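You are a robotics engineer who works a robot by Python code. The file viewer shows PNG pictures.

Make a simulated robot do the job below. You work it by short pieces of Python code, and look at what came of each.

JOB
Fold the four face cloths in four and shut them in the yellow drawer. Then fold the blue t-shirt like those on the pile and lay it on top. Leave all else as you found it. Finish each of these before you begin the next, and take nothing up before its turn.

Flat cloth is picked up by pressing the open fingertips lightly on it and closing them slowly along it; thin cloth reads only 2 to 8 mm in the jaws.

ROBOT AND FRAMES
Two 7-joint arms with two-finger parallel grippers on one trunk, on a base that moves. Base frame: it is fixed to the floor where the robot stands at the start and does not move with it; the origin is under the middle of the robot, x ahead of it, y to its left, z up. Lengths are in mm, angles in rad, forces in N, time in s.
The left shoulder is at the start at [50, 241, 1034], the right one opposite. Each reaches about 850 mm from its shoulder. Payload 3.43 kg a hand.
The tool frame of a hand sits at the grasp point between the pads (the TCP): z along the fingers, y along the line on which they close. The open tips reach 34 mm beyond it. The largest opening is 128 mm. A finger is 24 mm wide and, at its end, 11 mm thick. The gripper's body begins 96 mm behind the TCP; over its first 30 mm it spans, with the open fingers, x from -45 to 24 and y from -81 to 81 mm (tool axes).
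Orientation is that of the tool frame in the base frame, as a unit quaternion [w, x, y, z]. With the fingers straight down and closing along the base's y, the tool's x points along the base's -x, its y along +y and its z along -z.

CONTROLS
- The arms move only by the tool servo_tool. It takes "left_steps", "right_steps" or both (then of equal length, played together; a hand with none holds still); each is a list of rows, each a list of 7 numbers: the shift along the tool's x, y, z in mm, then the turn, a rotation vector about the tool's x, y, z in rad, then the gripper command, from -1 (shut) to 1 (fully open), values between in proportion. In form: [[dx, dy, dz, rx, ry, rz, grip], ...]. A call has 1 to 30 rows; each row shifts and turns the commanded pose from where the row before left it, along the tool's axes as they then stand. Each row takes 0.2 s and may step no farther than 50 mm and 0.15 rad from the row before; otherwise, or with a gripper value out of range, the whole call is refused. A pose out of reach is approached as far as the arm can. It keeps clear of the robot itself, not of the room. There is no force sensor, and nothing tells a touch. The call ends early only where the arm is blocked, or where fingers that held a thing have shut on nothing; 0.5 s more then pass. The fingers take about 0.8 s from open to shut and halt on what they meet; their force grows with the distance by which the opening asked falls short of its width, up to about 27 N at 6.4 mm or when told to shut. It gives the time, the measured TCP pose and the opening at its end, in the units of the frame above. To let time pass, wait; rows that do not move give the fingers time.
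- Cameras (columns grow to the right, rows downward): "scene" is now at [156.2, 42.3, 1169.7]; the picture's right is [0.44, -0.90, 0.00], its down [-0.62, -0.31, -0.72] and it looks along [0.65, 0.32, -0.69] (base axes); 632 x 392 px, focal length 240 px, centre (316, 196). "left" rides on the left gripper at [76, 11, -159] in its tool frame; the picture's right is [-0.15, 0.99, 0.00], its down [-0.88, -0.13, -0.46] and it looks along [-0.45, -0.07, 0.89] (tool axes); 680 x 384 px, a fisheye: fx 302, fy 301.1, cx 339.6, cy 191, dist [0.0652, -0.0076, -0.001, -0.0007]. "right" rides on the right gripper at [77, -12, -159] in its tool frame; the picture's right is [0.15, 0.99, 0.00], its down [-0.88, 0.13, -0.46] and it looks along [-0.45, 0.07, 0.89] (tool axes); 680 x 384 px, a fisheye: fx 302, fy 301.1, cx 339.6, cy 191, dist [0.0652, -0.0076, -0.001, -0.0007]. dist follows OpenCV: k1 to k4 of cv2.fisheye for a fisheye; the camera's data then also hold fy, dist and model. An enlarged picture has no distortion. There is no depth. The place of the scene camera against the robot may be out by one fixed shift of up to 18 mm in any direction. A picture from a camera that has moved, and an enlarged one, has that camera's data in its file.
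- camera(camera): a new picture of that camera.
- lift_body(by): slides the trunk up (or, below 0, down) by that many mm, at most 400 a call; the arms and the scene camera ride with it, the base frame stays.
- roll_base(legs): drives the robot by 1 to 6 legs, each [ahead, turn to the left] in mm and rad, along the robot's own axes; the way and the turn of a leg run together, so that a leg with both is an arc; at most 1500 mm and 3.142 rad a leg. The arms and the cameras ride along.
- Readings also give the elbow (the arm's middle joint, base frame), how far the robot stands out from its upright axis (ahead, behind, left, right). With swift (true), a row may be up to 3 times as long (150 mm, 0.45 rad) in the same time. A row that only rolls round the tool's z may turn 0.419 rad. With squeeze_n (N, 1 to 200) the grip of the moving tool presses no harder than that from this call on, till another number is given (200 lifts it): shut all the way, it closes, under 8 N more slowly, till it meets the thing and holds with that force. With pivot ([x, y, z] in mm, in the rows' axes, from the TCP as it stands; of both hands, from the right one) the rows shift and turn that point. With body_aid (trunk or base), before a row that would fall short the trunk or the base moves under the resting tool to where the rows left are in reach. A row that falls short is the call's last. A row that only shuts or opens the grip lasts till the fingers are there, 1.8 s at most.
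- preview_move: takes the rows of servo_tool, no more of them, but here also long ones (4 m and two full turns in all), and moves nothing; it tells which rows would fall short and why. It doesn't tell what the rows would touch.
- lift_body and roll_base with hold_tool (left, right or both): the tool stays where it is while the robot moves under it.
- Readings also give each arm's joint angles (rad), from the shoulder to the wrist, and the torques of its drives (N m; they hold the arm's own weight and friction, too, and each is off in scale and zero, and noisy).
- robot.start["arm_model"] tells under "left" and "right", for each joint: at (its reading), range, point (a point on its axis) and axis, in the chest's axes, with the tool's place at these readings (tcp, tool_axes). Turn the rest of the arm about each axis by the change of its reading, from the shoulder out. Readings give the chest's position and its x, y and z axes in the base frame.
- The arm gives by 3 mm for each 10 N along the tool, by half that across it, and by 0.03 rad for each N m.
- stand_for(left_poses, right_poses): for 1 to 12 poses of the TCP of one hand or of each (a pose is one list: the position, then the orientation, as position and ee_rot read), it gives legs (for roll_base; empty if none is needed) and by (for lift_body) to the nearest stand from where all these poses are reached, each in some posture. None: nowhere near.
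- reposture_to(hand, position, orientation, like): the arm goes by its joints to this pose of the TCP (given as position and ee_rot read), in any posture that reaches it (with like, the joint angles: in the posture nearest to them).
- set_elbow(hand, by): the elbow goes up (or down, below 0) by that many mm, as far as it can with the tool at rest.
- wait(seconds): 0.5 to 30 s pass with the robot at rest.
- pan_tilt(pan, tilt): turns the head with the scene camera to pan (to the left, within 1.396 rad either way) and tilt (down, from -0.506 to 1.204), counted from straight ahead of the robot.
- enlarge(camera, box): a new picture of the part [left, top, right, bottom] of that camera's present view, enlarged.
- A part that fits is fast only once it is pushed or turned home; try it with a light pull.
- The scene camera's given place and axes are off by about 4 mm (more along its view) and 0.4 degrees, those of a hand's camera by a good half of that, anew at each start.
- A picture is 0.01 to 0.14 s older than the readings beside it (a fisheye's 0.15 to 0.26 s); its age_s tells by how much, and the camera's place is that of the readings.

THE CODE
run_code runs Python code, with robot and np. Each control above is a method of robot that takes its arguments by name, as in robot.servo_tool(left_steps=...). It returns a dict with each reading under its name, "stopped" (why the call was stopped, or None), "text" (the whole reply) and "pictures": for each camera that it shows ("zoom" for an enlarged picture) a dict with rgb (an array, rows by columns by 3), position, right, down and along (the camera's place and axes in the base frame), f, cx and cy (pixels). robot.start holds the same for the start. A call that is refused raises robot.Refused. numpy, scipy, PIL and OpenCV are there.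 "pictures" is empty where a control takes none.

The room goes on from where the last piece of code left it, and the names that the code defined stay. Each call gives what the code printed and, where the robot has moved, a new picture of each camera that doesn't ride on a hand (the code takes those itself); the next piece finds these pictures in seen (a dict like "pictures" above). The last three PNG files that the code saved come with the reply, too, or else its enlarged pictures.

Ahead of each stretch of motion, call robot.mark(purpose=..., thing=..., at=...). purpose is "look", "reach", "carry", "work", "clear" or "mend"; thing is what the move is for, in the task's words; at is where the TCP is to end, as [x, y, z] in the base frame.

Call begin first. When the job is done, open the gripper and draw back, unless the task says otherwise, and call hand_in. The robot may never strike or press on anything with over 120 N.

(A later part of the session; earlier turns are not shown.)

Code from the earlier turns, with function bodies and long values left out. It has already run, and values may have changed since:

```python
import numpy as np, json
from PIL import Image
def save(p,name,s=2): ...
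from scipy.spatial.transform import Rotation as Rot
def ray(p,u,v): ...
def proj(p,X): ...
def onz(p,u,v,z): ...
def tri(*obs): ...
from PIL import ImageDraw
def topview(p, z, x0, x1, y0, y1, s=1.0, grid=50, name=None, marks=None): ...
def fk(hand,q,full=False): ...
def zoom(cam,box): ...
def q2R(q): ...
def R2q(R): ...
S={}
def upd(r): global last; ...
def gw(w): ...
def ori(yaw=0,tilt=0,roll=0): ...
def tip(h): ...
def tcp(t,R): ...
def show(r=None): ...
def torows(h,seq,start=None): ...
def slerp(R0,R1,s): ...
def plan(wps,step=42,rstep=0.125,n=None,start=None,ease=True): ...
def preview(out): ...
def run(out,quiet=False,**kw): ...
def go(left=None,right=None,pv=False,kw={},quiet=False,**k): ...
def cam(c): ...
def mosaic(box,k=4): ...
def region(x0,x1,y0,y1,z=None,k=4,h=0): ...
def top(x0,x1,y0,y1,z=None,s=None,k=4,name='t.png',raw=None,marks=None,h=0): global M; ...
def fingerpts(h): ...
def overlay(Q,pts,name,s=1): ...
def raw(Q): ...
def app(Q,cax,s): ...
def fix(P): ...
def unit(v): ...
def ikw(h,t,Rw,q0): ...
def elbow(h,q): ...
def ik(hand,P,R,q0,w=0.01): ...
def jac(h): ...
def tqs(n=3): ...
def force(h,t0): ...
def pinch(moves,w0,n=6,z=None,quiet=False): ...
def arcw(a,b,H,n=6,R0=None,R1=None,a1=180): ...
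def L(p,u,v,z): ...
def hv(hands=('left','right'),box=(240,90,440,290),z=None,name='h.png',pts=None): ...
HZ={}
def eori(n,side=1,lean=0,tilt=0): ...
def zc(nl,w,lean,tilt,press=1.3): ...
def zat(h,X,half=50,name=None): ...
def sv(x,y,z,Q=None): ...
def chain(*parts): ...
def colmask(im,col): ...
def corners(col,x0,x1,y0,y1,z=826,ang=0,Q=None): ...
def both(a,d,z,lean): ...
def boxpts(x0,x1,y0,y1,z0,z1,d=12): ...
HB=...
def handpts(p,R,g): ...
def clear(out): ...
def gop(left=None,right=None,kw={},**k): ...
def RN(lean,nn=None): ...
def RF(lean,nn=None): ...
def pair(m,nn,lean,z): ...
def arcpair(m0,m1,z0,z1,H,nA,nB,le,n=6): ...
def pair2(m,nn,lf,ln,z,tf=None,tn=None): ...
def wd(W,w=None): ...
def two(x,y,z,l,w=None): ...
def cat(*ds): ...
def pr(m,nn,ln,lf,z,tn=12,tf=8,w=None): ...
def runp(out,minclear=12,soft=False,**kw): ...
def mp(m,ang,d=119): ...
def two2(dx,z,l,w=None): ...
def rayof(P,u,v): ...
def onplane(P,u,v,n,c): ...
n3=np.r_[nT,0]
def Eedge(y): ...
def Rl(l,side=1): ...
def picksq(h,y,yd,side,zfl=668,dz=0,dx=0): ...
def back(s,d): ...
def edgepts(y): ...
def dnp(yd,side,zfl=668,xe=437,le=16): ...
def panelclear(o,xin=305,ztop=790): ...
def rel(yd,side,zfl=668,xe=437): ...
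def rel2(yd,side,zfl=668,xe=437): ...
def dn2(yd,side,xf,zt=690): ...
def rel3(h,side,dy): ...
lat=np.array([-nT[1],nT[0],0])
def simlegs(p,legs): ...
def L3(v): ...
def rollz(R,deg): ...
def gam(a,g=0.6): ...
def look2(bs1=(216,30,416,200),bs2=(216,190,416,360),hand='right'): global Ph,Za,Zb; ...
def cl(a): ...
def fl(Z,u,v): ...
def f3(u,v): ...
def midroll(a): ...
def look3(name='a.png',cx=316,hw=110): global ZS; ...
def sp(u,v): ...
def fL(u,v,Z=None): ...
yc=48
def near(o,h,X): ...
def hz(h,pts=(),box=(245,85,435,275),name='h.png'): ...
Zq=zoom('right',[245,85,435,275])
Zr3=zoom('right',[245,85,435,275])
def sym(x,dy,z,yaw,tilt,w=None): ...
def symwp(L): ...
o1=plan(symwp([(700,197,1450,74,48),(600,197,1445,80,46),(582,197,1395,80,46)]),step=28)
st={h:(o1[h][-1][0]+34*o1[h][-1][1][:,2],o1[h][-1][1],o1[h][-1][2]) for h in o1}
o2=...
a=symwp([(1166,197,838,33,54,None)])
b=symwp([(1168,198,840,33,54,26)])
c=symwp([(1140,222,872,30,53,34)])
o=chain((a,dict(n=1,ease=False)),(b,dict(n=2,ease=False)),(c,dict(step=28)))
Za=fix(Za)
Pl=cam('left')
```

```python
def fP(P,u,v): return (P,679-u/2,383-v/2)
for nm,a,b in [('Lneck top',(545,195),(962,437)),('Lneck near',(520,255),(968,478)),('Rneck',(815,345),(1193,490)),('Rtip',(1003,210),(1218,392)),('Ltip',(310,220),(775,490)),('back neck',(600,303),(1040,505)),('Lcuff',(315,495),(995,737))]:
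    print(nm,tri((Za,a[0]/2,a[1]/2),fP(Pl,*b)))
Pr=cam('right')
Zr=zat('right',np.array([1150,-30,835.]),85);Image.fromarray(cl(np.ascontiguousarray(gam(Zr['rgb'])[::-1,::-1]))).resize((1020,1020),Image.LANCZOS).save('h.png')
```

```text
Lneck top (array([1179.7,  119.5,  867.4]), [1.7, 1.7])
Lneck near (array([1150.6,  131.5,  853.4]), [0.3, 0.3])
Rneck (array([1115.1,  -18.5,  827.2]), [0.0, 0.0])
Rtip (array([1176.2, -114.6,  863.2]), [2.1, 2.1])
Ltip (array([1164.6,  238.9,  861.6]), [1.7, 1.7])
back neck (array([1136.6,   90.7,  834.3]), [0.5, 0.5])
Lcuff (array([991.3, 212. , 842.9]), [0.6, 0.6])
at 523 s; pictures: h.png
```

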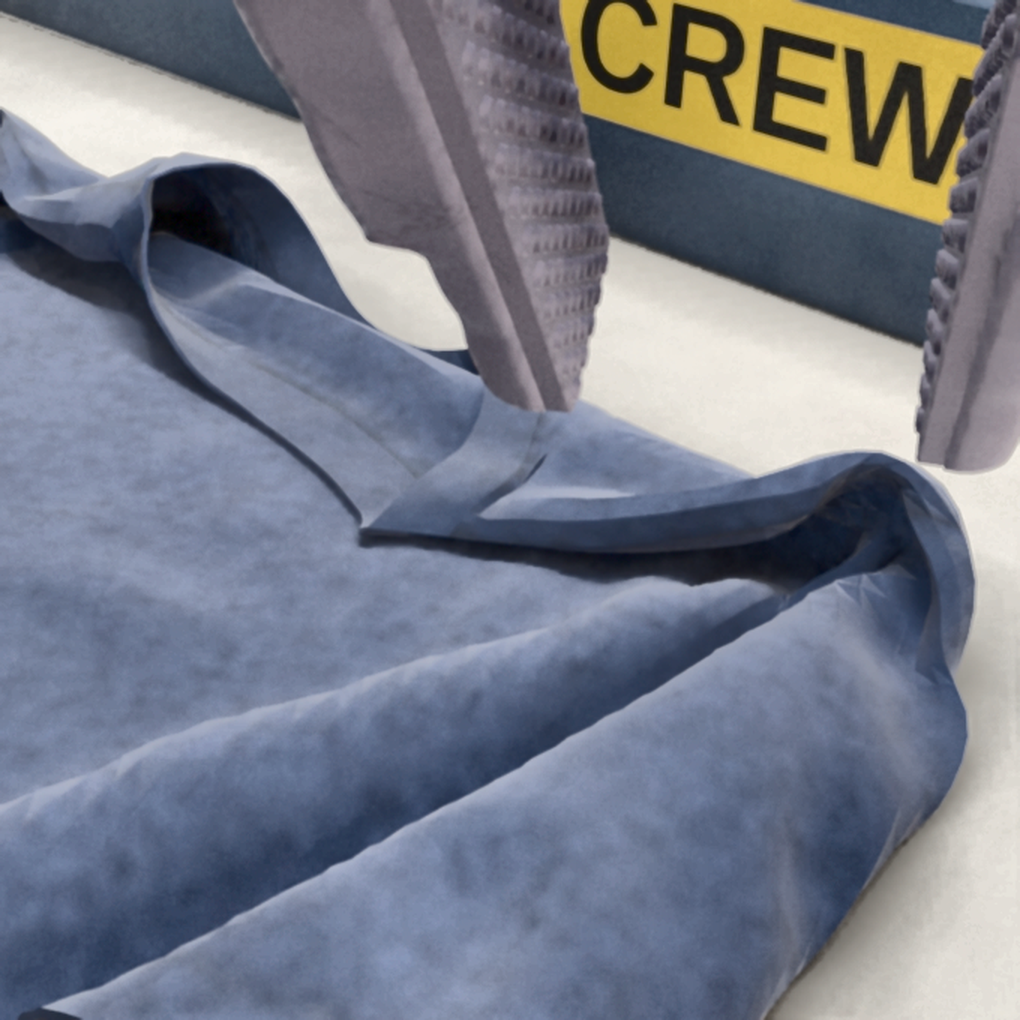

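```python
def ikat(h,t,R,q0,dz=0,dth=0,dx=0):
    b=np.array([S['base'][0],S['base'][1],0.]);Rz=Rot.from_euler('z',dth,degrees=True).as_matrix()
    ch=b+Rz@(S['chest']-b)+[dx,0,dz];ca=Rz@S['cax']
    return ik(h,ca.T@(tcp(t,R)-ch),ca.T@R,q0)
for dz in (-80,-130,-180):
    for x in (1215,1230,1245):
        a=ikat('left',np.array([x,150,842.]),ori(-14,58),S['left']['q'],dz);b=ikat('right',np.array([x,-45,842.]),ori(16,58),[1.3,.5,-1.6,1,0.8,-.7,-1],dz)
        print(dz,x,round(a[1],1),a[0][3].round(2),round(b[1],1),b[0][3].round(2))
for dz in (0,-80,-130):
  for dth in (0,8,12,16):
    a=ikat('left',np.array([1125,255,835.]),ori(0,50),S['left']['q'],dz,dth);b=ikat('right',np.array([622,262,826.]),ori(0,0),[1.3,-.2,-1.6,1.5,1.6,-1.5,1.5],dz,dth)
    print(dz,dth,round(a[1],1),a[0][3].round(2),'|',round(b[1],1),round(b[2],2),b[0].round(2))
print(HB[HB[:,0]>60].min(0),HB[HB[:,0]>60].max(0))
```

```text
-80 1215 0.6 0.44 0.1 0.59
-80 1230 7.4 0.17 0.0 0.29
-80 1245 21.0 0.14 11.7 0.13
-130 1215 0.3 0.62 0.1 0.73
-130 1230 0.9 0.36 0.1 0.54
-130 1245 10.8 0.15 1.6 0.15
-180 1215 0.2 0.7 0.1 0.81
-180 1230 0.4 0.5 0.0 0.64
-180 1245 4.7 0.18 0.0 0.39
0 0 0.0 1.05 | 11.3 0.03 [ 1.03 -0.38 -1.57  1.38  1.04 -1.64  1.76]
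0 8 0.1 0.78 | 0.0 0.0 [ 1.29 -0.33 -1.75  1.41  1.32 -1.44  1.94]
0 12 0.2 0.6 | 0.0 0.0 [ 1.29 -0.25 -1.74  1.47  1.31 -1.45  2.  ]
0 16 1.1 0.28 | 0.0 0.0 [ 1.29 -0.18 -1.73  1.53  1.3  -1.46  2.06]
-80 0 0.0 1.23 | 14.4 0.04 [ 1.36 -0.38 -1.57  1.47  1.36 -1.59  1.87]
-80 8 0.1 1.0 | 0.0 0.0 [ 1.44 -0.32 -1.62  1.49  1.45 -1.56  1.98]
-80 12 0.1 0.86 | 0.0 0.0 [ 1.44 -0.25 -1.61  1.55  1.44 -1.56  2.03]
-80 16 0.2 0.69 | 0.0 0.0 [ 1.44 -0.18 -1.6   1.61  1.44 -1.57  2.09]
-130 0 0.0 1.29 | 15.0 0.04 [ 1.59 -0.38 -1.57  1.48  1.59 -1.53  1.89]
-130 8 0.1 1.07 | 0.0 0.0 [ 1.53 -0.32 -1.53  1.5   1.53 -1.62  1.99]
-130 12 0.1 0.94 | 0.0 0.0 [ 1.53 -0.25 -1.53  1.56  1.53 -1.63  2.04]
-130 16 0.1 0.79 | 0.0 0.0 [ 1.53 -0.18 -1.52  1.62  1.53 -1.63  2.1 ]
[  60.1098296   -35.         -260.08303312] [ 105.   35. -150.]
at 523 s; pictures: none, as the robot has not moved
```

```python
robot.mark(purpose='mend',thing='blue t-shirt',at=[1200,150,865])
r=upd(robot.lift_body(by=-130,hold_tool='both'));show(r)
RL=ori(-9,55);RR=ori(11,55)
o1=plan({'left':[((1070,200,885),RL,44),((1098,152,840),RL,44)],'right':[((1045,-85,885),RR,38),((1088,-42,838.5),RR,38)]},step=30)
st={h:(o1[h][-1][0]+34*o1[h][-1][1][:,2],o1[h][-1][1],o1[h][-1][2]) for h in o1}
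o2=plan({'left':[((1170,152,842),RL,None),((1226,150,846),ori(-11,57),None)],'right':[((1165,-42,838.5),RR,None),((1232,-42,843),ori(13,57),None)]},step=18,start=st)
o={h:o1[h]+o2[h] for h in o1};print(preview(o),clear(o))
```

```text
t 525.9 stopped None base [369.2, 48.5, 0.024] chest z 1092.4
  left tip [1075.3  290.7  925.3] z [ 0.76  0.   -0.64] y [0. 1. 0.] w 42.9 el [ 647.  494. 1101.] q [ 1.61  0.76 -1.6   1.6   0.89 -1.01  1.02]
  right tip [1039.7 -169.6  950.6] z [ 0.62  0.35 -0.71] y [-0.5   0.87 -0.  ] w 40.7 el [ 621. -424. 1172.] q [ 2.02  0.91 -2.05  1.59  1.72 -0.67  0.17]
every row is in reach (63, 12, 855)
at 526 s; pictures: scene
```

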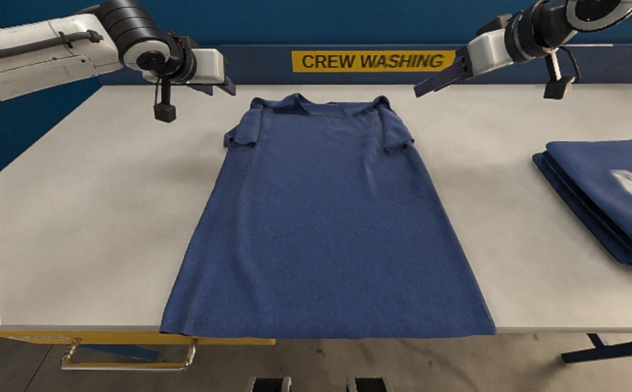

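```python
runp(o)
def hv2(box=(190,40,490,290),name='h.png'):
    global HL,HR
    HL=zoom('left',box);HR=zoom('right',box)
    Image.fromarray(cl(np.ascontiguousarray(gam(np.hstack([HL['rgb'][::-1,::-1],HR['rgb'][::-1,::-1]]))))).save(name)
hv2()
Za=zoom('scene',[216,70,416,170]);Image.fromarray(cl(gam(Za['rgb']))).resize((1264,784),Image.LANCZOS).save('a.png');Za=fix(Za)
```

```text
clear (63, 12, 855)
t 530.0 stopped None base [369.2, 48.5, 0.024] chest z 1091.3
  left tip [1225.7  149.1  845.1] z [ 0.82 -0.16 -0.55] y [0.19 0.98 0.  ] w 42.9 el [ 721.  281. 1040.] q [ 1.4   0.02 -1.57  0.41  1.16 -0.46  0.41]
  right tip [1231.5  -41.9  842.1] z [ 0.82  0.19 -0.54] y [-0.22  0.97 -0.  ] w 37.7 el [ 736. -193. 1057.] q [ 1.48  0.08 -1.93  0.49  1.4  -0.37  0.53]
  rows 18 err {'left': array([-0.2, -0.9, -0.7]), 'right': array([-0.5,  0.1, -0.9])}
at 530 s; pictures: scene, h.png, a.png
```

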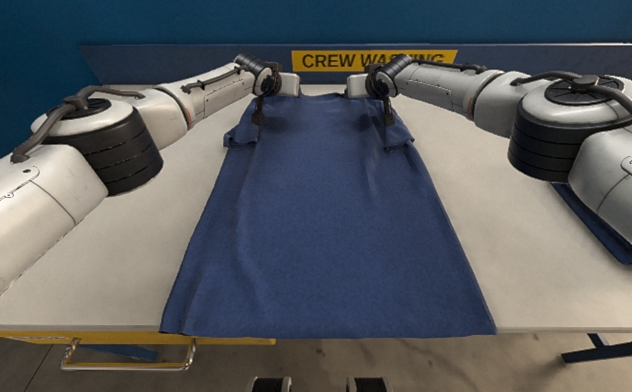

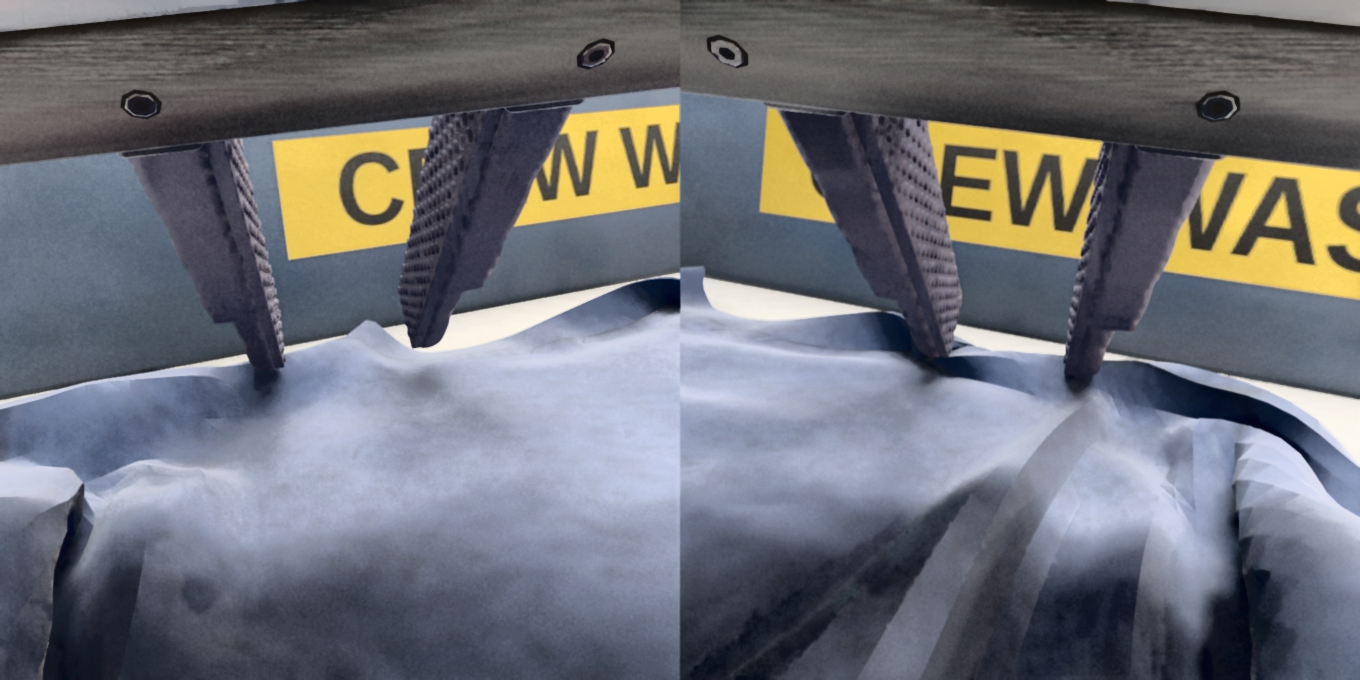

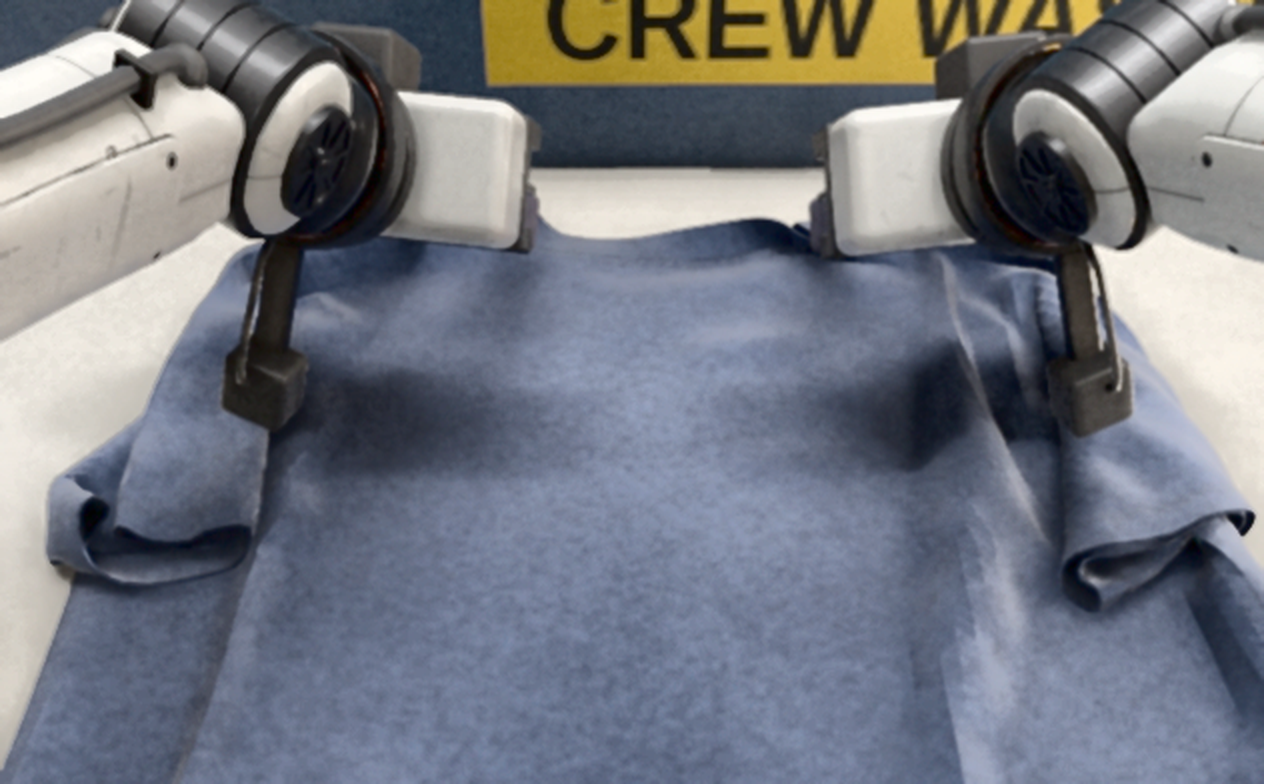

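```python
gop(left=[((1205,165,872),ori(-8,55),None),((1085,250,895),ori(1,50),48)],right=[((1238,-42,843),ori(12,58),None),((1240,-42,843),ori(12,58),None)],step=32)
r=upd(robot.roll_base(legs=[[0,0.16]],hold_tool='both'));show(r)
o=plan({'right':[((1258,-42,841),ori(10,57),None),((1270,-44,843),ori(10,58),None)]},n=4)
print(preview(o))
```

```text
clear (76, 0, 851)
t 532.1 stopped None base [369.2, 48.4, 0.024] chest z 1091.8
  left tip [1084.5  251.1  893.6] z [ 0.77  0.01 -0.64] y [-0.01  1.   -0.  ] w 46.9 el [ 670.  465. 1097.] q [ 1.6   0.64 -1.69  1.54  0.8  -0.99  1.18]
  right tip [1241.1  -42.8  842.5] z [ 0.83  0.18 -0.53] y [-0.21  0.98  0.  ] w 37.7 el [ 733. -169. 1045.] q [ 1.44  0.   -1.85  0.32  1.5  -0.37  0.34]
  rows 7 err {'left': array([-0.6,  1.3, -1.5]), 'right': array([ 1.2, -0.9, -0.4])}
t 534.5 stopped None base [370.1, 41.9, 0.188] chest z 1090.9
  left tip [1085.4  250.1  893.9] z [ 0.77  0.01 -0.64] y [-0.02  1.    0.  ] w 46.9 el [ 649.  440. 1094.] q [ 1.59  0.38 -1.68  1.33  0.87 -0.92  1.07]
  right tip [1241.   -43.   843.5] z [ 0.83  0.18 -0.53] y [-0.21  0.98  0.  ] w 37.7 el [ 771. -229. 1090.] q [ 1.6   0.39 -2.12  0.87  0.96 -0.38  1.17]
every row is in reach
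at 535 s; pictures: scene
```

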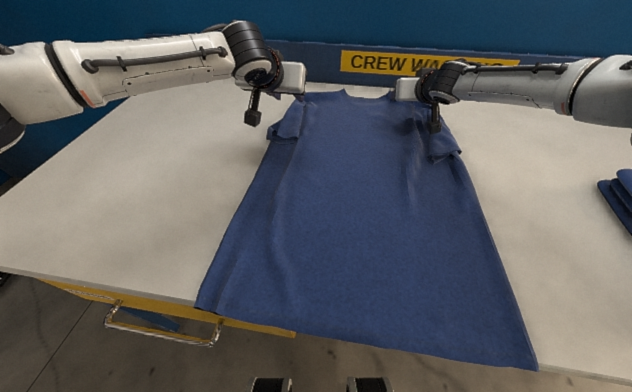

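```python
o=chain(({'right':[((1255,-42,840),ori(10,57),None),((1268,-44,841),ori(10,57),None)]},dict(n=3)),({'right':[((1255,-44,880),ori(10,56),None),((1100,-60,940),ori(8,42),None),((900,-20,940),ori(5,22),None)]},dict(step=40)))
runp(o)
Za=zoom('scene',[250,70,470,180]);Image.fromarray(cl(gam(Za['rgb']))).resize((1264,784),Image.LANCZOS).save('a.png');Za=fix(Za)
top(520,1320,-330,430,z=828,k=3)
hv2()
```

```text
clear (120, 14, 851)
t 538.1 stopped None base [370.1, 41.9, 0.188] chest z 1090.2
  left tip [1085.3  250.   893.8] z [ 0.77  0.01 -0.64] y [-0.01  1.    0.  ] w 46.9 el [ 649.  440. 1094.] q [ 1.59  0.38 -1.68  1.33  0.87 -0.92  1.07]
  right tip [899.9 -19.2 940.3] z [ 0.38  0.03 -0.93] y [-0.08  1.   -0.  ] w 37.7 el [ 701. -305. 1249.] q [ 2.26  0.61 -2.07  1.92  1.68 -1.23  1.32]
  rows 15 err {'right': array([-0.3,  0.9,  0.3])}
at 538 s; pictures: scene, a.png, t.png, h.png
```

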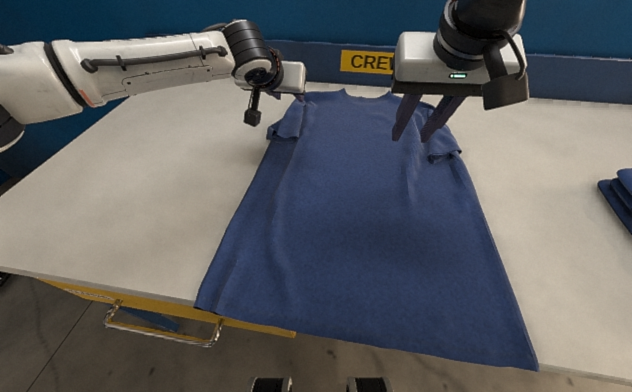

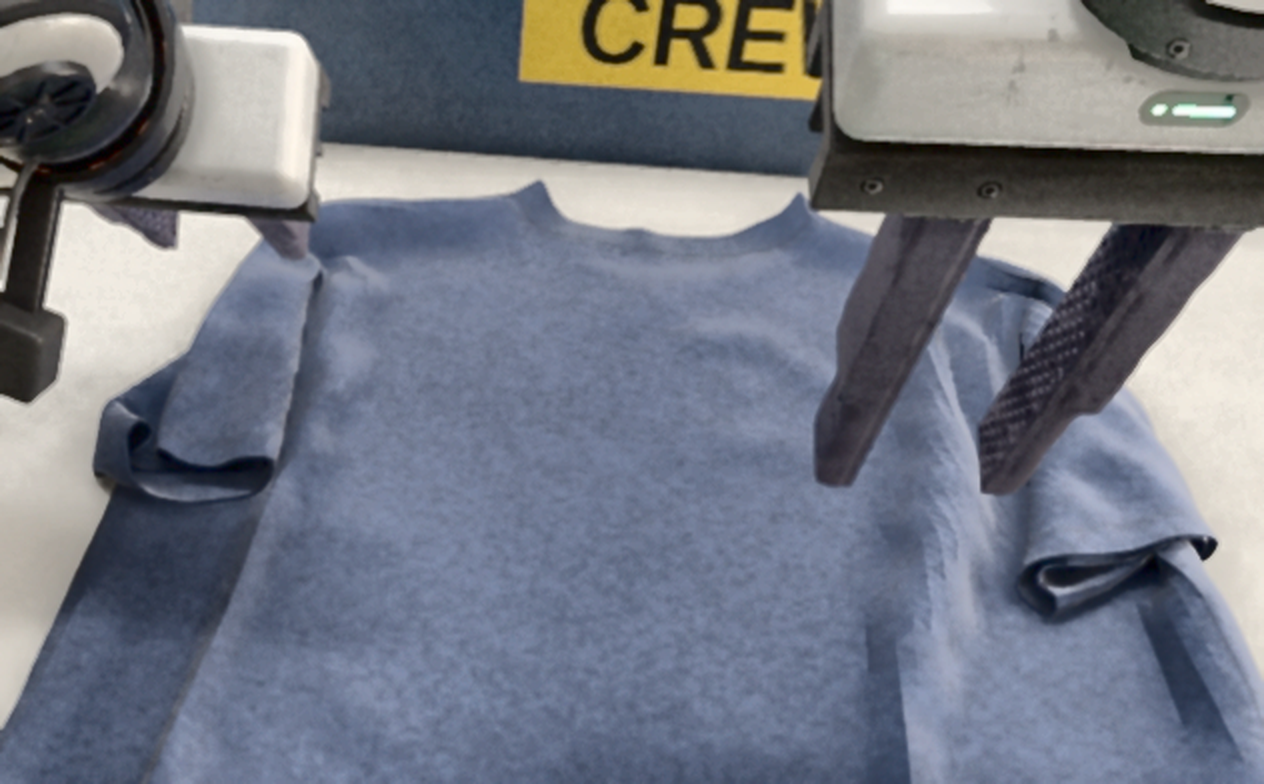

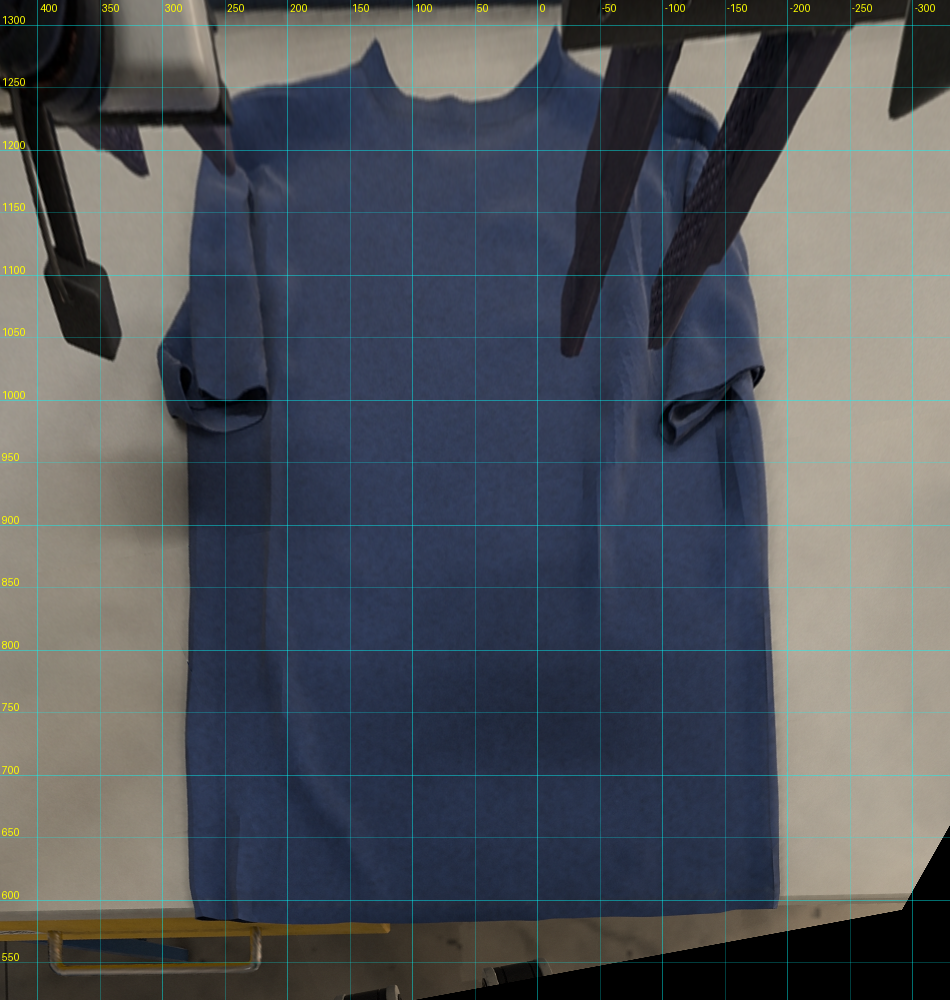

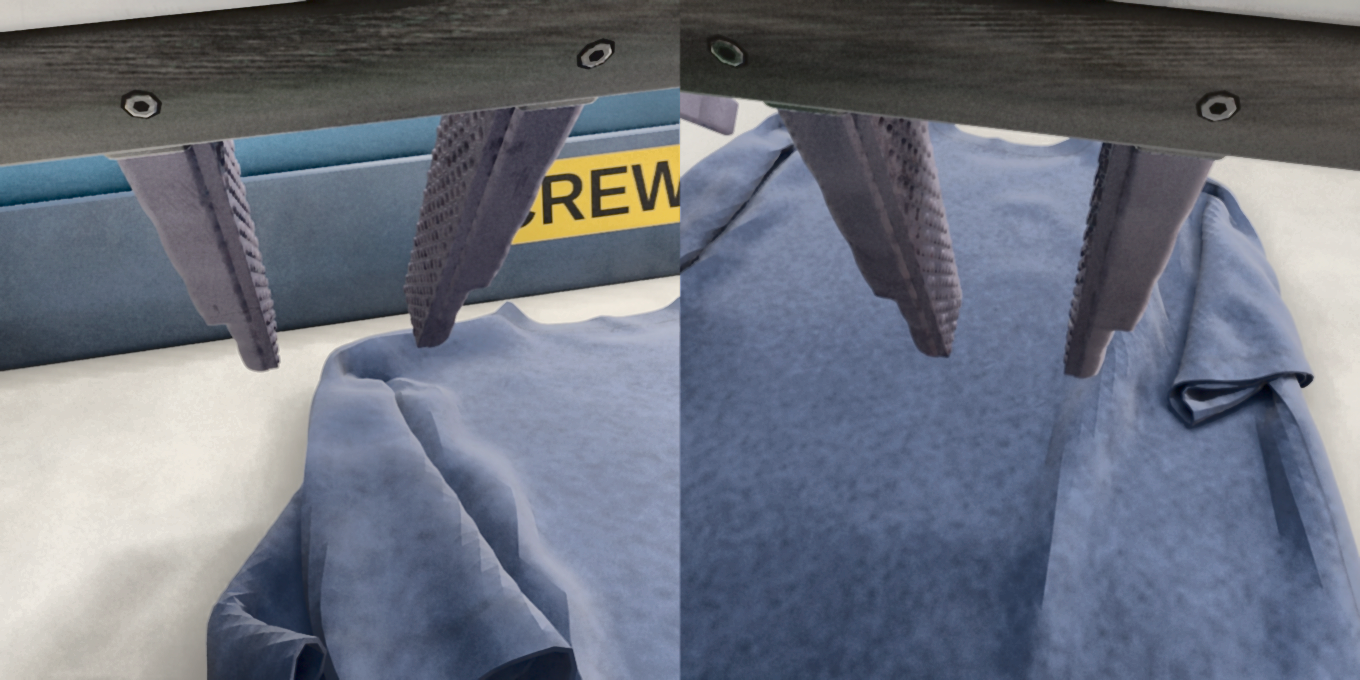

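```python
def rx(R,deg): return Rot.from_rotvec(np.radians(deg)*n3).as_matrix()@R
robot.mark(purpose='reach',thing='blue t-shirt',at=[1135,248,855])
RLg=rollz(ori(1.3,54),-5);RRg=rx(ori(1.3,-6),-2)
print(RLg[:,1].round(2),RRg[:,1].round(2))
gL=np.array([1162,247,833.]);gR=np.array([626,262,825.])
o=plan({'left':[((1110,249,885),RLg,52),(gL+[-14,0,36],RLg,54)],'right':[((720,160,905),rx(ori(1.3,2),0),40),(gR+[0,0,32],RRg,40)]},step=36)
o2=plan({'left':[(gL,RLg,54)],'right':[(gR,RRg,40)]},start={h:(o[h][-1][0]+34*o[h][-1][1][:,2],o[h][-1][1],o[h][-1][2]) for h in o})
print(preview({h:o[h]+o2[h] for h in o}),clear(o))
```

```text
[-0.07  0.99 -0.07] [-0.02  1.   -0.03]
every row is in reach (54, 5, 890)
at 538 s; pictures: scene
```

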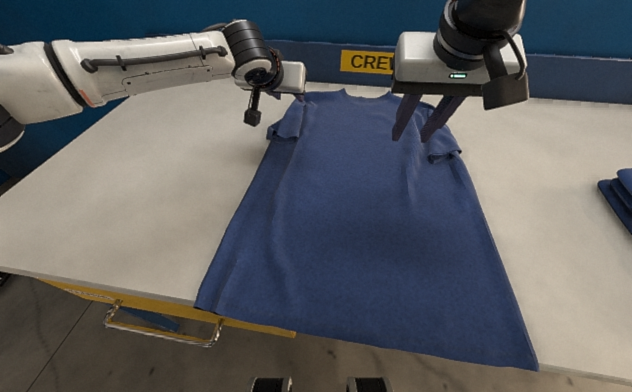

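```python
def armpts(h,q,ch=None,ca=None):
    ch=S['chest'] if ch is None else ch;ca=S['cax'] if ca is None else ca
    T,RT,pts,_=fk(h,q,True);P=(ca@pts.T).T+ch;out=[]
    for a,b,r0,r1 in((P[1],P[3],55,60),(P[3],P[5],58,45)):
        for s in np.linspace(0,1,9): out.append(np.r_[a+s*(b-a),r0+s*(r1-r0)])
    H=handpts(ca@T+ch,ca@RT,0)
    return np.array(out),H,P
def armclear(o):
    q={h:S[h]['q'] for h in('left','right')};res=[]
    for i in range(len(next(iter(o.values())))):
        A={}
        for h in q:
            if h in o: p,R,g=o[h][i];q[h],e,er=ikw(h,p+34*R[:,2],R,q[h])
            A[h]=armpts(h,q[h])
        (a,Ha,Pa),(b,Hb,Pb)=A['left'],A['right']
        d1=(np.linalg.norm(a[:,None,:3]-b[None,:,:3],axis=2)-a[:,3,None]-b[None,:,3]).min()
        d2=(np.linalg.norm(a[:,None,:3]-Hb[None],axis=2)-a[:,3,None]).min();d3=(np.linalg.norm(b[:,None,:3]-Ha[None],axis=2)-b[:,3,None]).min()
        res.append(round(min(d1,d2,d3)))
    return res,Pa[3].round(),Pb[5].round()
print(armclear({h:o[h]+o2[h] for h in o}))
```

```text
([125, 109, 94, 81, 73, 64, 54, 43, 32, 19, 4, -11, -30, -32, -29], array([ 675.,  365., 1046.]), array([ 654.,  272., 1093.]))
at 538 s; pictures: none, as the robot has not moved
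```

```python
robot.mark(purpose='reach',thing='blue t-shirt',at=tcp(gR,RRg).round().tolist())
o=plan({'left':[((1075,270,890),ori(-4,51),52),((1066,285,888),ori(-8,52),54)],'right':[((720,160,905),rx(ori(1.3,2),0),40),(gR+[0,0,30],RRg,40)]},step=36)
print(armclear(o))
runp(o)
hv(('right',),box=(220,60,460,300),z=824)
print(onz(HZ['right'],340,340,824))
```

```text
([128, 116, 103, 92, 83, 77, 70, 61, 54, 47, 38, 33, 31], array([ 614.,  491., 1089.]), array([ 654.,  272., 1123.]))
clear (60, 5, 919)
t 541.6 stopped None base [370.1, 41.9, 0.188] chest z 1090.4
  left tip [1066.4  285.   888.3] z [ 0.78 -0.11 -0.62] y [0.14 0.99 0.  ] w 52.9 el [ 615.  491. 1088.] q [ 1.57  0.57 -1.68  1.46  0.92 -0.75  0.89]
  right tip [624.7 261.3 856.6] z [-0.11 -0.04 -0.99] y [-0.02  1.   -0.03] w 40.7 el [ 723.  -21. 1148.] q [ 1.78 -0.3  -1.64  1.4   1.9  -1.48  1.84]
  rows 13 err {'left': array([ 0.4, -0. ,  0.4]), 'right': array([-1.1, -0.8,  1.6])}
[646.16937033 264.85981815 824.        ]
at 542 s; pictures: scene, h.png
```

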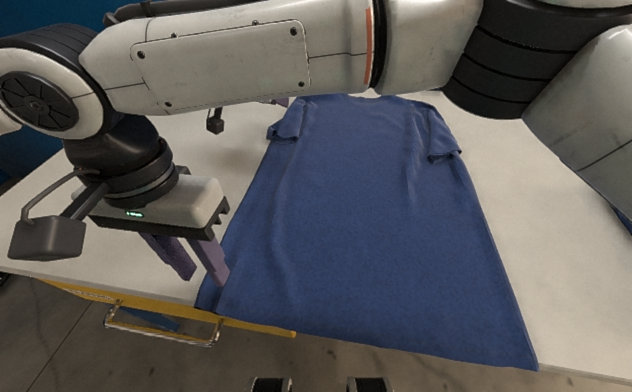

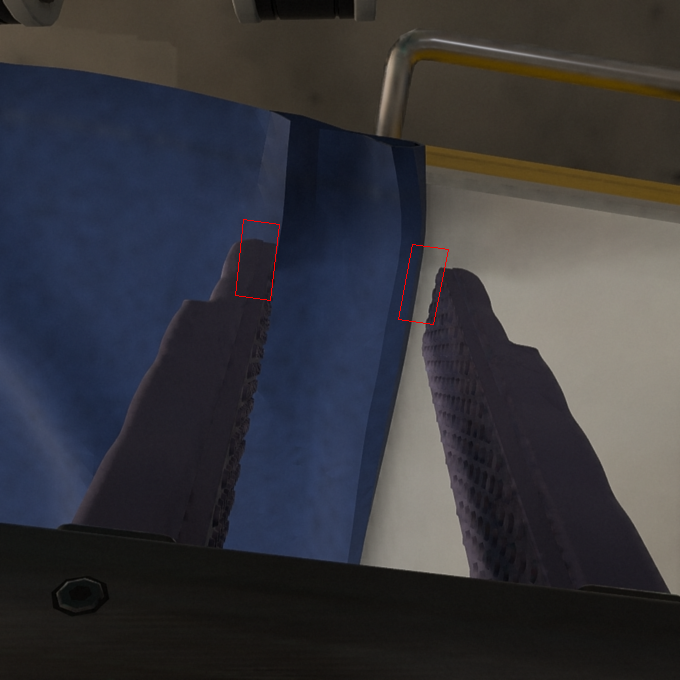

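```python
gR=np.array([619,268.5,823.8])
tq0=S['right']['tq'].copy()
gop(right=[(gR+[0,0,10],RRg,42),(gR,RRg,42)],step=14)
print(force('right',tq0))
Zq=zoom('right',[230,70,450,290])
pinch({'right':[0,-12,0]},42,n=5)
Zr3=zoom('right',[230,70,450,290]);Image.fromarray(cl(np.ascontiguousarray(gam(np.hstack([Zq['rgb'],Zr3['rgb']]))))).save('h.png')
```

```text
NOT RUN: right hand would fall short: row 1, 2 (row 1: the arm would meet the robot's body; short by 10.0 mm and 0.0 rad; no clear posture reaches the last pose from here; it does with the tool turned by [0.0, 0.262, -0.017] rad about the base axes; with body_aid the robot looks for a place from which the rows are in reach) clear (83, 2, 919)
Traceback (most recent call last):
  File "code187", line 3, in <module>
    gop(right=[(gR+[0,0,10],RRg,42),(gR,RRg,42)],step=14)
    ~~~^^^^^^^^^^^^^^^^^^^^^^^^^^^^^^^^^^^^^^^^^^^^^^^^^^
  File "code57", line 22, in gop
    return runp(plan({h:v for h,v in(('left',left),('right',right)) if v},**k),**kw)
  File "code85", line 7, in runp
    raise RuntimeError('not run')
RuntimeError: not run
at 542 s; pictures: scene
```

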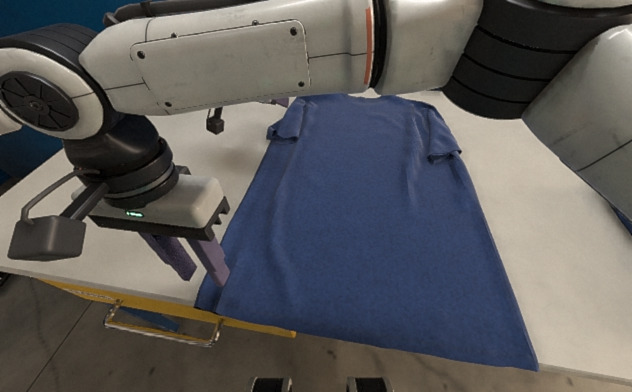

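```python
for x,tl in [(626,-6),(622,-10),(620,-13),(624,-13),(620,-17)]:
    R_=rx(ori(1.3,tl),-2);g_=np.array([x,268.5,822.5+12*np.sin(np.radians(-tl))])
    o=plan({'right':[(g_+[0,0,10],R_,42),(g_,R_,42)]},step=14)
    print(x,tl,preview(o)[:90],armclear(o)[0])
```

```text
626 -6 right hand would fall short: row 1 (row 1: the arm would meet the robot's body; short by 9 [30, 34, 32]
622 -10 right hand would fall short: row 2 (row 2: the arm would meet the robot's body; short by 1 [29, 26, 24]
620 -13 every row is in reach [28, 20, 18]
624 -13 every row is in reach [27, 17, 15]
620 -17 every row is in reach [25, 8, 6]
at 542 s; pictures: scene
```

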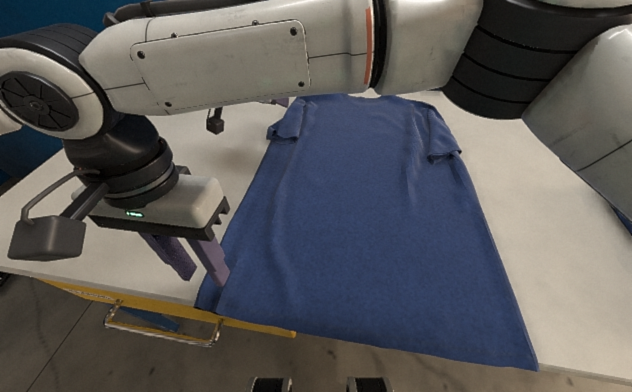

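```python
RRg=rx(ori(1.3,-13),-2);gR=np.array([620,268.5,825.0])
tq0=S['right']['tq'].copy()
gop(right=[(gR+[0,0,10],RRg,42),(gR,RRg,42)],step=14)
print(force('right',tq0))
Zq=zoom('right',[230,70,450,290])
pinch({'right':[0,-10,0]},42,n=5)
Zr3=zoom('right',[230,70,450,290]);Image.fromarray(cl(np.ascontiguousarray(gam(np.hstack([Zq['rgb'],Zr3['rgb']]))))).save('h.png')
```

```text
clear (51, 2, 919)
t 542.7 stopped None base [370.1, 41.9, 0.188] chest z 1090.2
  left tip [1066.2  284.8  888.7] z [ 0.78 -0.11 -0.61] y [0.14 0.99 0.  ] w 52.9 el [ 615.  491. 1090.] q [ 1.58  0.57 -1.7   1.46  0.92 -0.74  0.9 ]
  right tip [619.9 268.7 825.4] z [-0.22 -0.04 -0.97] y [-0.03  1.   -0.03] w 40.7 el [ 727.  -17. 1107.] q [ 1.63 -0.31 -1.64  1.3   1.88 -1.49  1.75]
  rows 3 err {'right': array([-0.1,  0.2,  0.4])}
[ 2.  -0.5  0.1]
t 544.7 stopped None base [370.1, 41.9, 0.188] chest z 1090.0
  left tip [1066.1  285.1  888. ] z [ 0.78 -0.11 -0.62] y [0.14 0.99 0.  ] w 52.9 el [ 615.  491. 1090.] q [ 1.58  0.57 -1.7   1.46  0.92 -0.74  0.9 ]
  right tip [621.1 259.3 825.7] z [-0.22 -0.04 -0.97] y [-0.03  1.   -0.03] w 3.4 el [ 732.  -26. 1108.] q [ 1.64 -0.28 -1.64  1.35  1.88 -1.49  1.77]
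  rows 7 err {'right': array([1.2, 0.6, 0.3])}
at 545 s; pictures: scene, h.png
```

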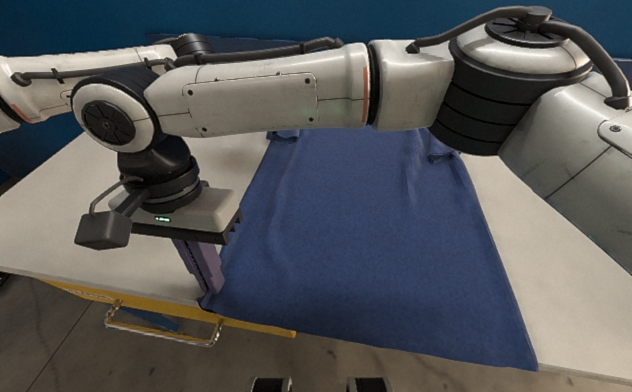

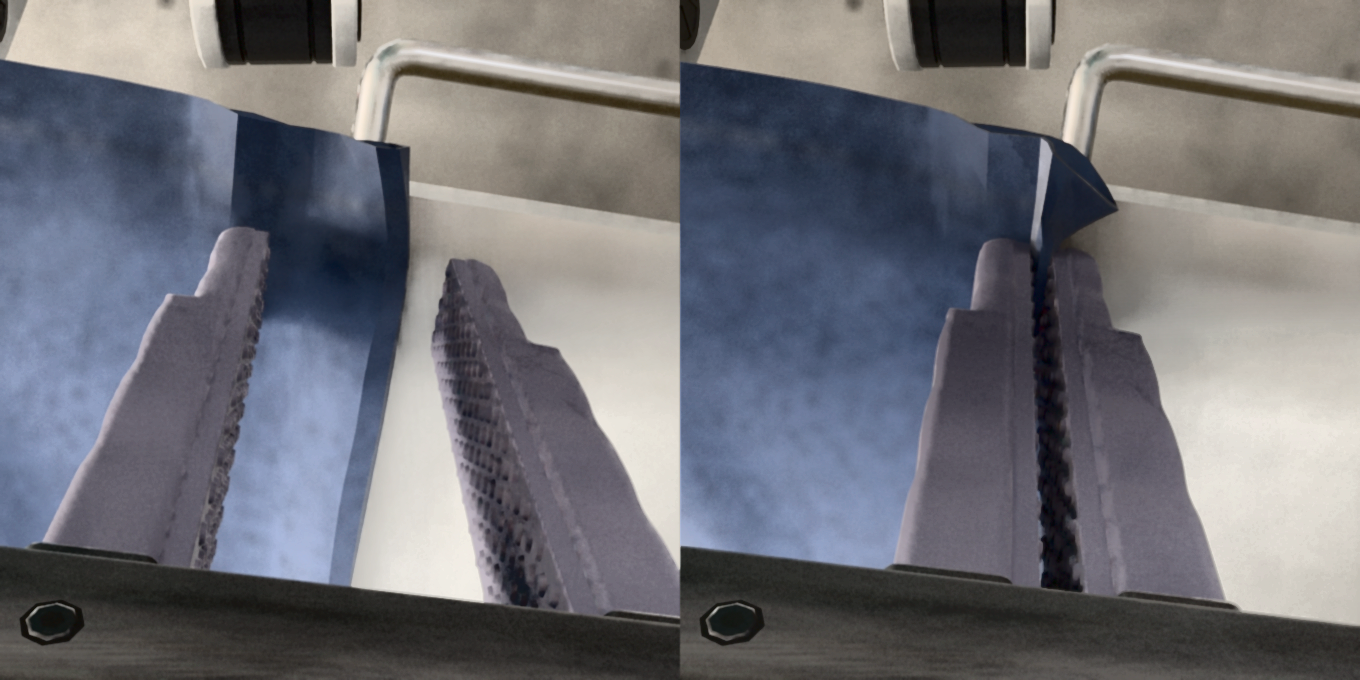

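```python
robot.mark(purpose='reach',thing='blue t-shirt',at=tcp(gL,RLg).round().tolist())
RR1=rx(ori(1.3,-12),26)
o=plan({'left':[((1085,275,886),ori(-5,53),54),(gL+[-14,0,36],RLg,54)],'right':[((620,252,838),rx(ori(1.3,-12),14),None),((619,247,846),RR1,None)]},step=26,rstep=0.09)
o2=plan({'left':[(gL,RLg,54)],'right':[(None,None,None)]},start={h:(o[h][-1][0]+34*o[h][-1][1][:,2],o[h][-1][1],o[h][-1][2]) for h in o})
print(armclear({h:o[h]+o2[h] for h in o}))
runp(o)
HZl=zoom('left',[220,40,460,280]);im=Image.fromarray(cl(np.ascontiguousarray(gam(HZl['rgb']))));d=ImageDraw.Draw(im)
for sy in(-38,-27,27,38):
    u,v=proj(HZl,[gL+sy*RLg[:,1]+12*RLg[:,0]])[0];d.ellipse([u-3,v-3,u+3,v+3],outline=(255,255,0))
Zr3=zoom('right',[230,70,450,290])
Image.fromarray(np.hstack([np.array(im.rotate(180)),cl(np.ascontiguousarray(gam(Zr3['rgb'])[::-1,::-1]))])).save('h.png')
```

```text
([38, 47, 56, 66, 72, 70, 62, 54, 42], array([ 675.,  365., 1045.]), array([ 678.,  132., 1083.]))
clear (57, 0, 890)
t 546.6 stopped None base [370.1, 41.9, 0.188] chest z 1090.0
  left tip [1148.3  246.9  869.8] z [ 0.81  0.02 -0.59] y [-0.07  1.   -0.07] w 52.9 el [ 670.  389. 1062.] q [ 1.48  0.2  -1.63  0.96  0.81 -0.75  1.05]
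  right tip [618.9 246.4 845.5] z [-0.21  0.43 -0.88] y [-0.02  0.9   0.44] w 3.4 el [ 773.1 -153.  1084. ] q [ 1.55  0.16 -1.58  1.94  1.59 -1.08  1.89]
  rows 7 err {'left': array([ 0.2, -0.1,  0.7]), 'right': array([-0.2, -0.7, -0.5])}
at 547 s; pictures: scene, h.png
```

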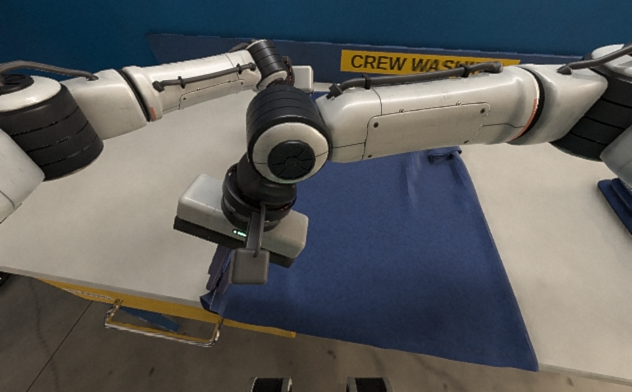

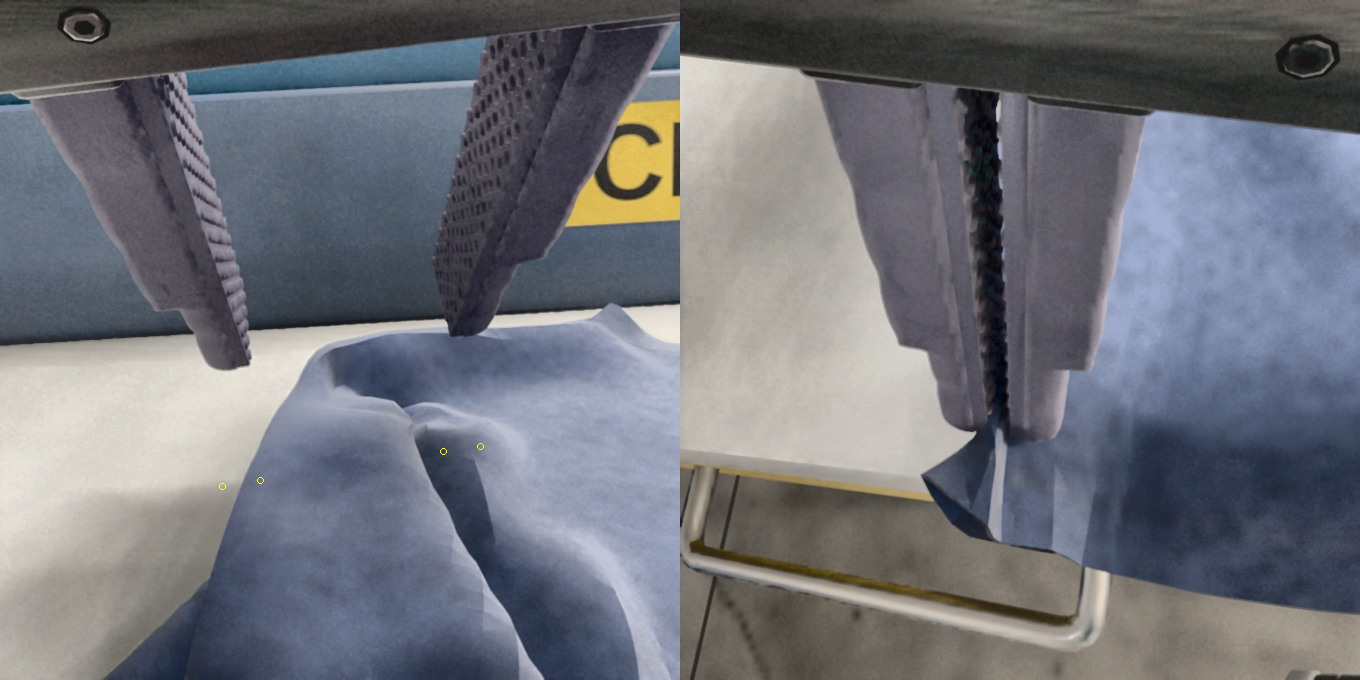

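```python
gL=np.array([1164,259,832.5])
tq0=S['left']['tq'].copy()
o=plan({'left':[(gL+[-5,0,14],RLg,46),(gL,RLg,46)]},step=16);print(armclear(o)[0])
runp(o)
print(force('left',tq0))
Zq=zoom('left',[220,40,460,280])
pinch({'left':[0,-10,0]},46,n=5)
Zr3=zoom('left',[220,40,460,280]);Image.fromarray(cl(np.ascontiguousarray(gam(np.hstack([Zq['rgb'][::-1,::-1],Zr3['rgb'][::-1,::-1]]))))).save('h.png')
```

```text
[62, 59, 52, 46]
clear (158, 0, 854)
t 547.9 stopped None base [370.1, 41.9, 0.188] chest z 1090.7
  left tip [1163.8  258.9  832.1] z [ 0.81  0.02 -0.58] y [-0.07  0.99 -0.07] w 45.9 el [ 673.  370. 1045.] q [ 1.43  0.14 -1.67  0.78  0.84 -0.63  1.  ]
  right tip [618.9 246.5 845.3] z [-0.21  0.42 -0.88] y [-0.02  0.9   0.44] w 3.4 el [ 773.1 -153.  1084. ] q [ 1.55  0.15 -1.58  1.93  1.59 -1.08  1.89]
  rows 4 err {'left': array([-0.3, -0.1, -0.5])}
[ 0.3 -0.5  0.7]
t 550.3 stopped None base [370.1, 41.9, 0.188] chest z 1090.6
  left tip [1163.7  248.7  832.5] z [ 0.81  0.02 -0.58] y [-0.08  0.99 -0.08] w 3.6 el [ 674.  364. 1044.] q [ 1.43  0.12 -1.66  0.78  0.83 -0.64  1.02]
  right tip [618.8 246.4 845.4] z [-0.21  0.42 -0.88] y [-0.02  0.9   0.44] w 3.4 el [ 773.1 -153.  1084. ] q [ 1.55  0.15 -1.58  1.93  1.59 -1.08  1.89]
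  rows 7 err {'left': array([-0.1, -0.2,  0.4])}
at 550 s; pictures: scene, h.png
```

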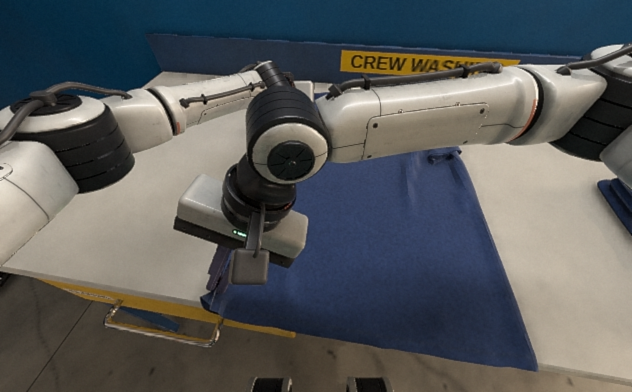

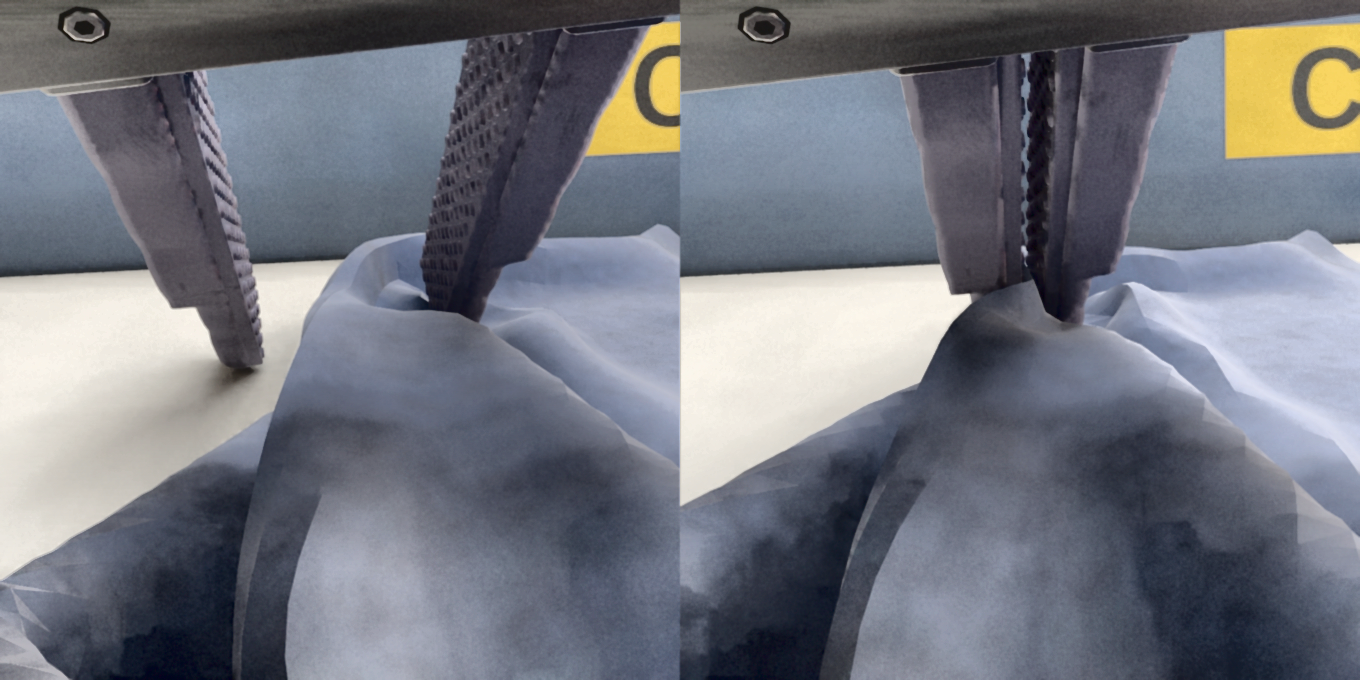

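```python
robot.mark(purpose='work',thing='blue t-shirt',at=[1140,130,870])
RL1=rollz(ori(1.3,54),14);RL2=rollz(ori(1.3,53),30)
o=plan({'left':[((1166,230,872),RLg,None),((1167,190,893),RL1,None),((1167,150,878),RL2,None)],
        'right':[((618,225,882),RR1,None),((617,180,900),RR1,None),((618,128,880),rx(ori(1.3,-12),30),None)]},step=17)
print(armclear(o)[0])
runp(o)
def foldview(ptsL=(),ptsR=(),boxL=(170,0,510,290),boxR=(170,20,510,310)):
    global HL,HR
    ims=[]
    HL=zoom('left',boxL);HR=zoom('right',boxR)
    for Z,pts in((HL,ptsL),(HR,ptsR)):
        im=Image.fromarray(cl(np.ascontiguousarray(gam(Z['rgb']))));d=ImageDraw.Draw(im)
        if len(pts):
            for u,v in proj(Z,pts): d.ellipse([u-3,v-3,u+3,v+3],outline=(255,255,0))
        ims.append(np.array(im.rotate(180)))
    Image.fromarray(np.hstack(ims)).save('h.png')
FLn=[np.array([x,184+0.021*(x-600),826.]) for x in range(590,1260,25)]
foldview(FLn,FLn)
top(520,1320,-330,430,z=828,k=3,marks=None)
```

```text
[42, 43, 44, 48, 54, 60, 66, 71, 76, 80, 83]
clear (173, 0, 864)
t 553.1 stopped None base [370.1, 41.9, 0.188] chest z 1090.6
  left tip [1166.8  150.   877.8] z [ 0.79  0.02 -0.61] y [0.28 0.87 0.4 ] w 3.2 el [ 686.  280. 1072.] q [ 1.52 -0.16 -1.69  0.56  0.97 -0.75  0.36]
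  right tip [618.3 127.9 880.5] z [-0.22  0.48 -0.85] y [-0.02  0.87  0.5 ] w 3.4 el [ 754. -292. 1080.] q [ 1.52  0.61 -1.45  2.32  1.67 -1.11  1.8 ]
  rows 11 err {'left': array([-0.1, -0.1,  0. ]), 'right': array([ 0.5, -0. ,  0.5])}
at 554 s; pictures: scene, h.png, t.png
```

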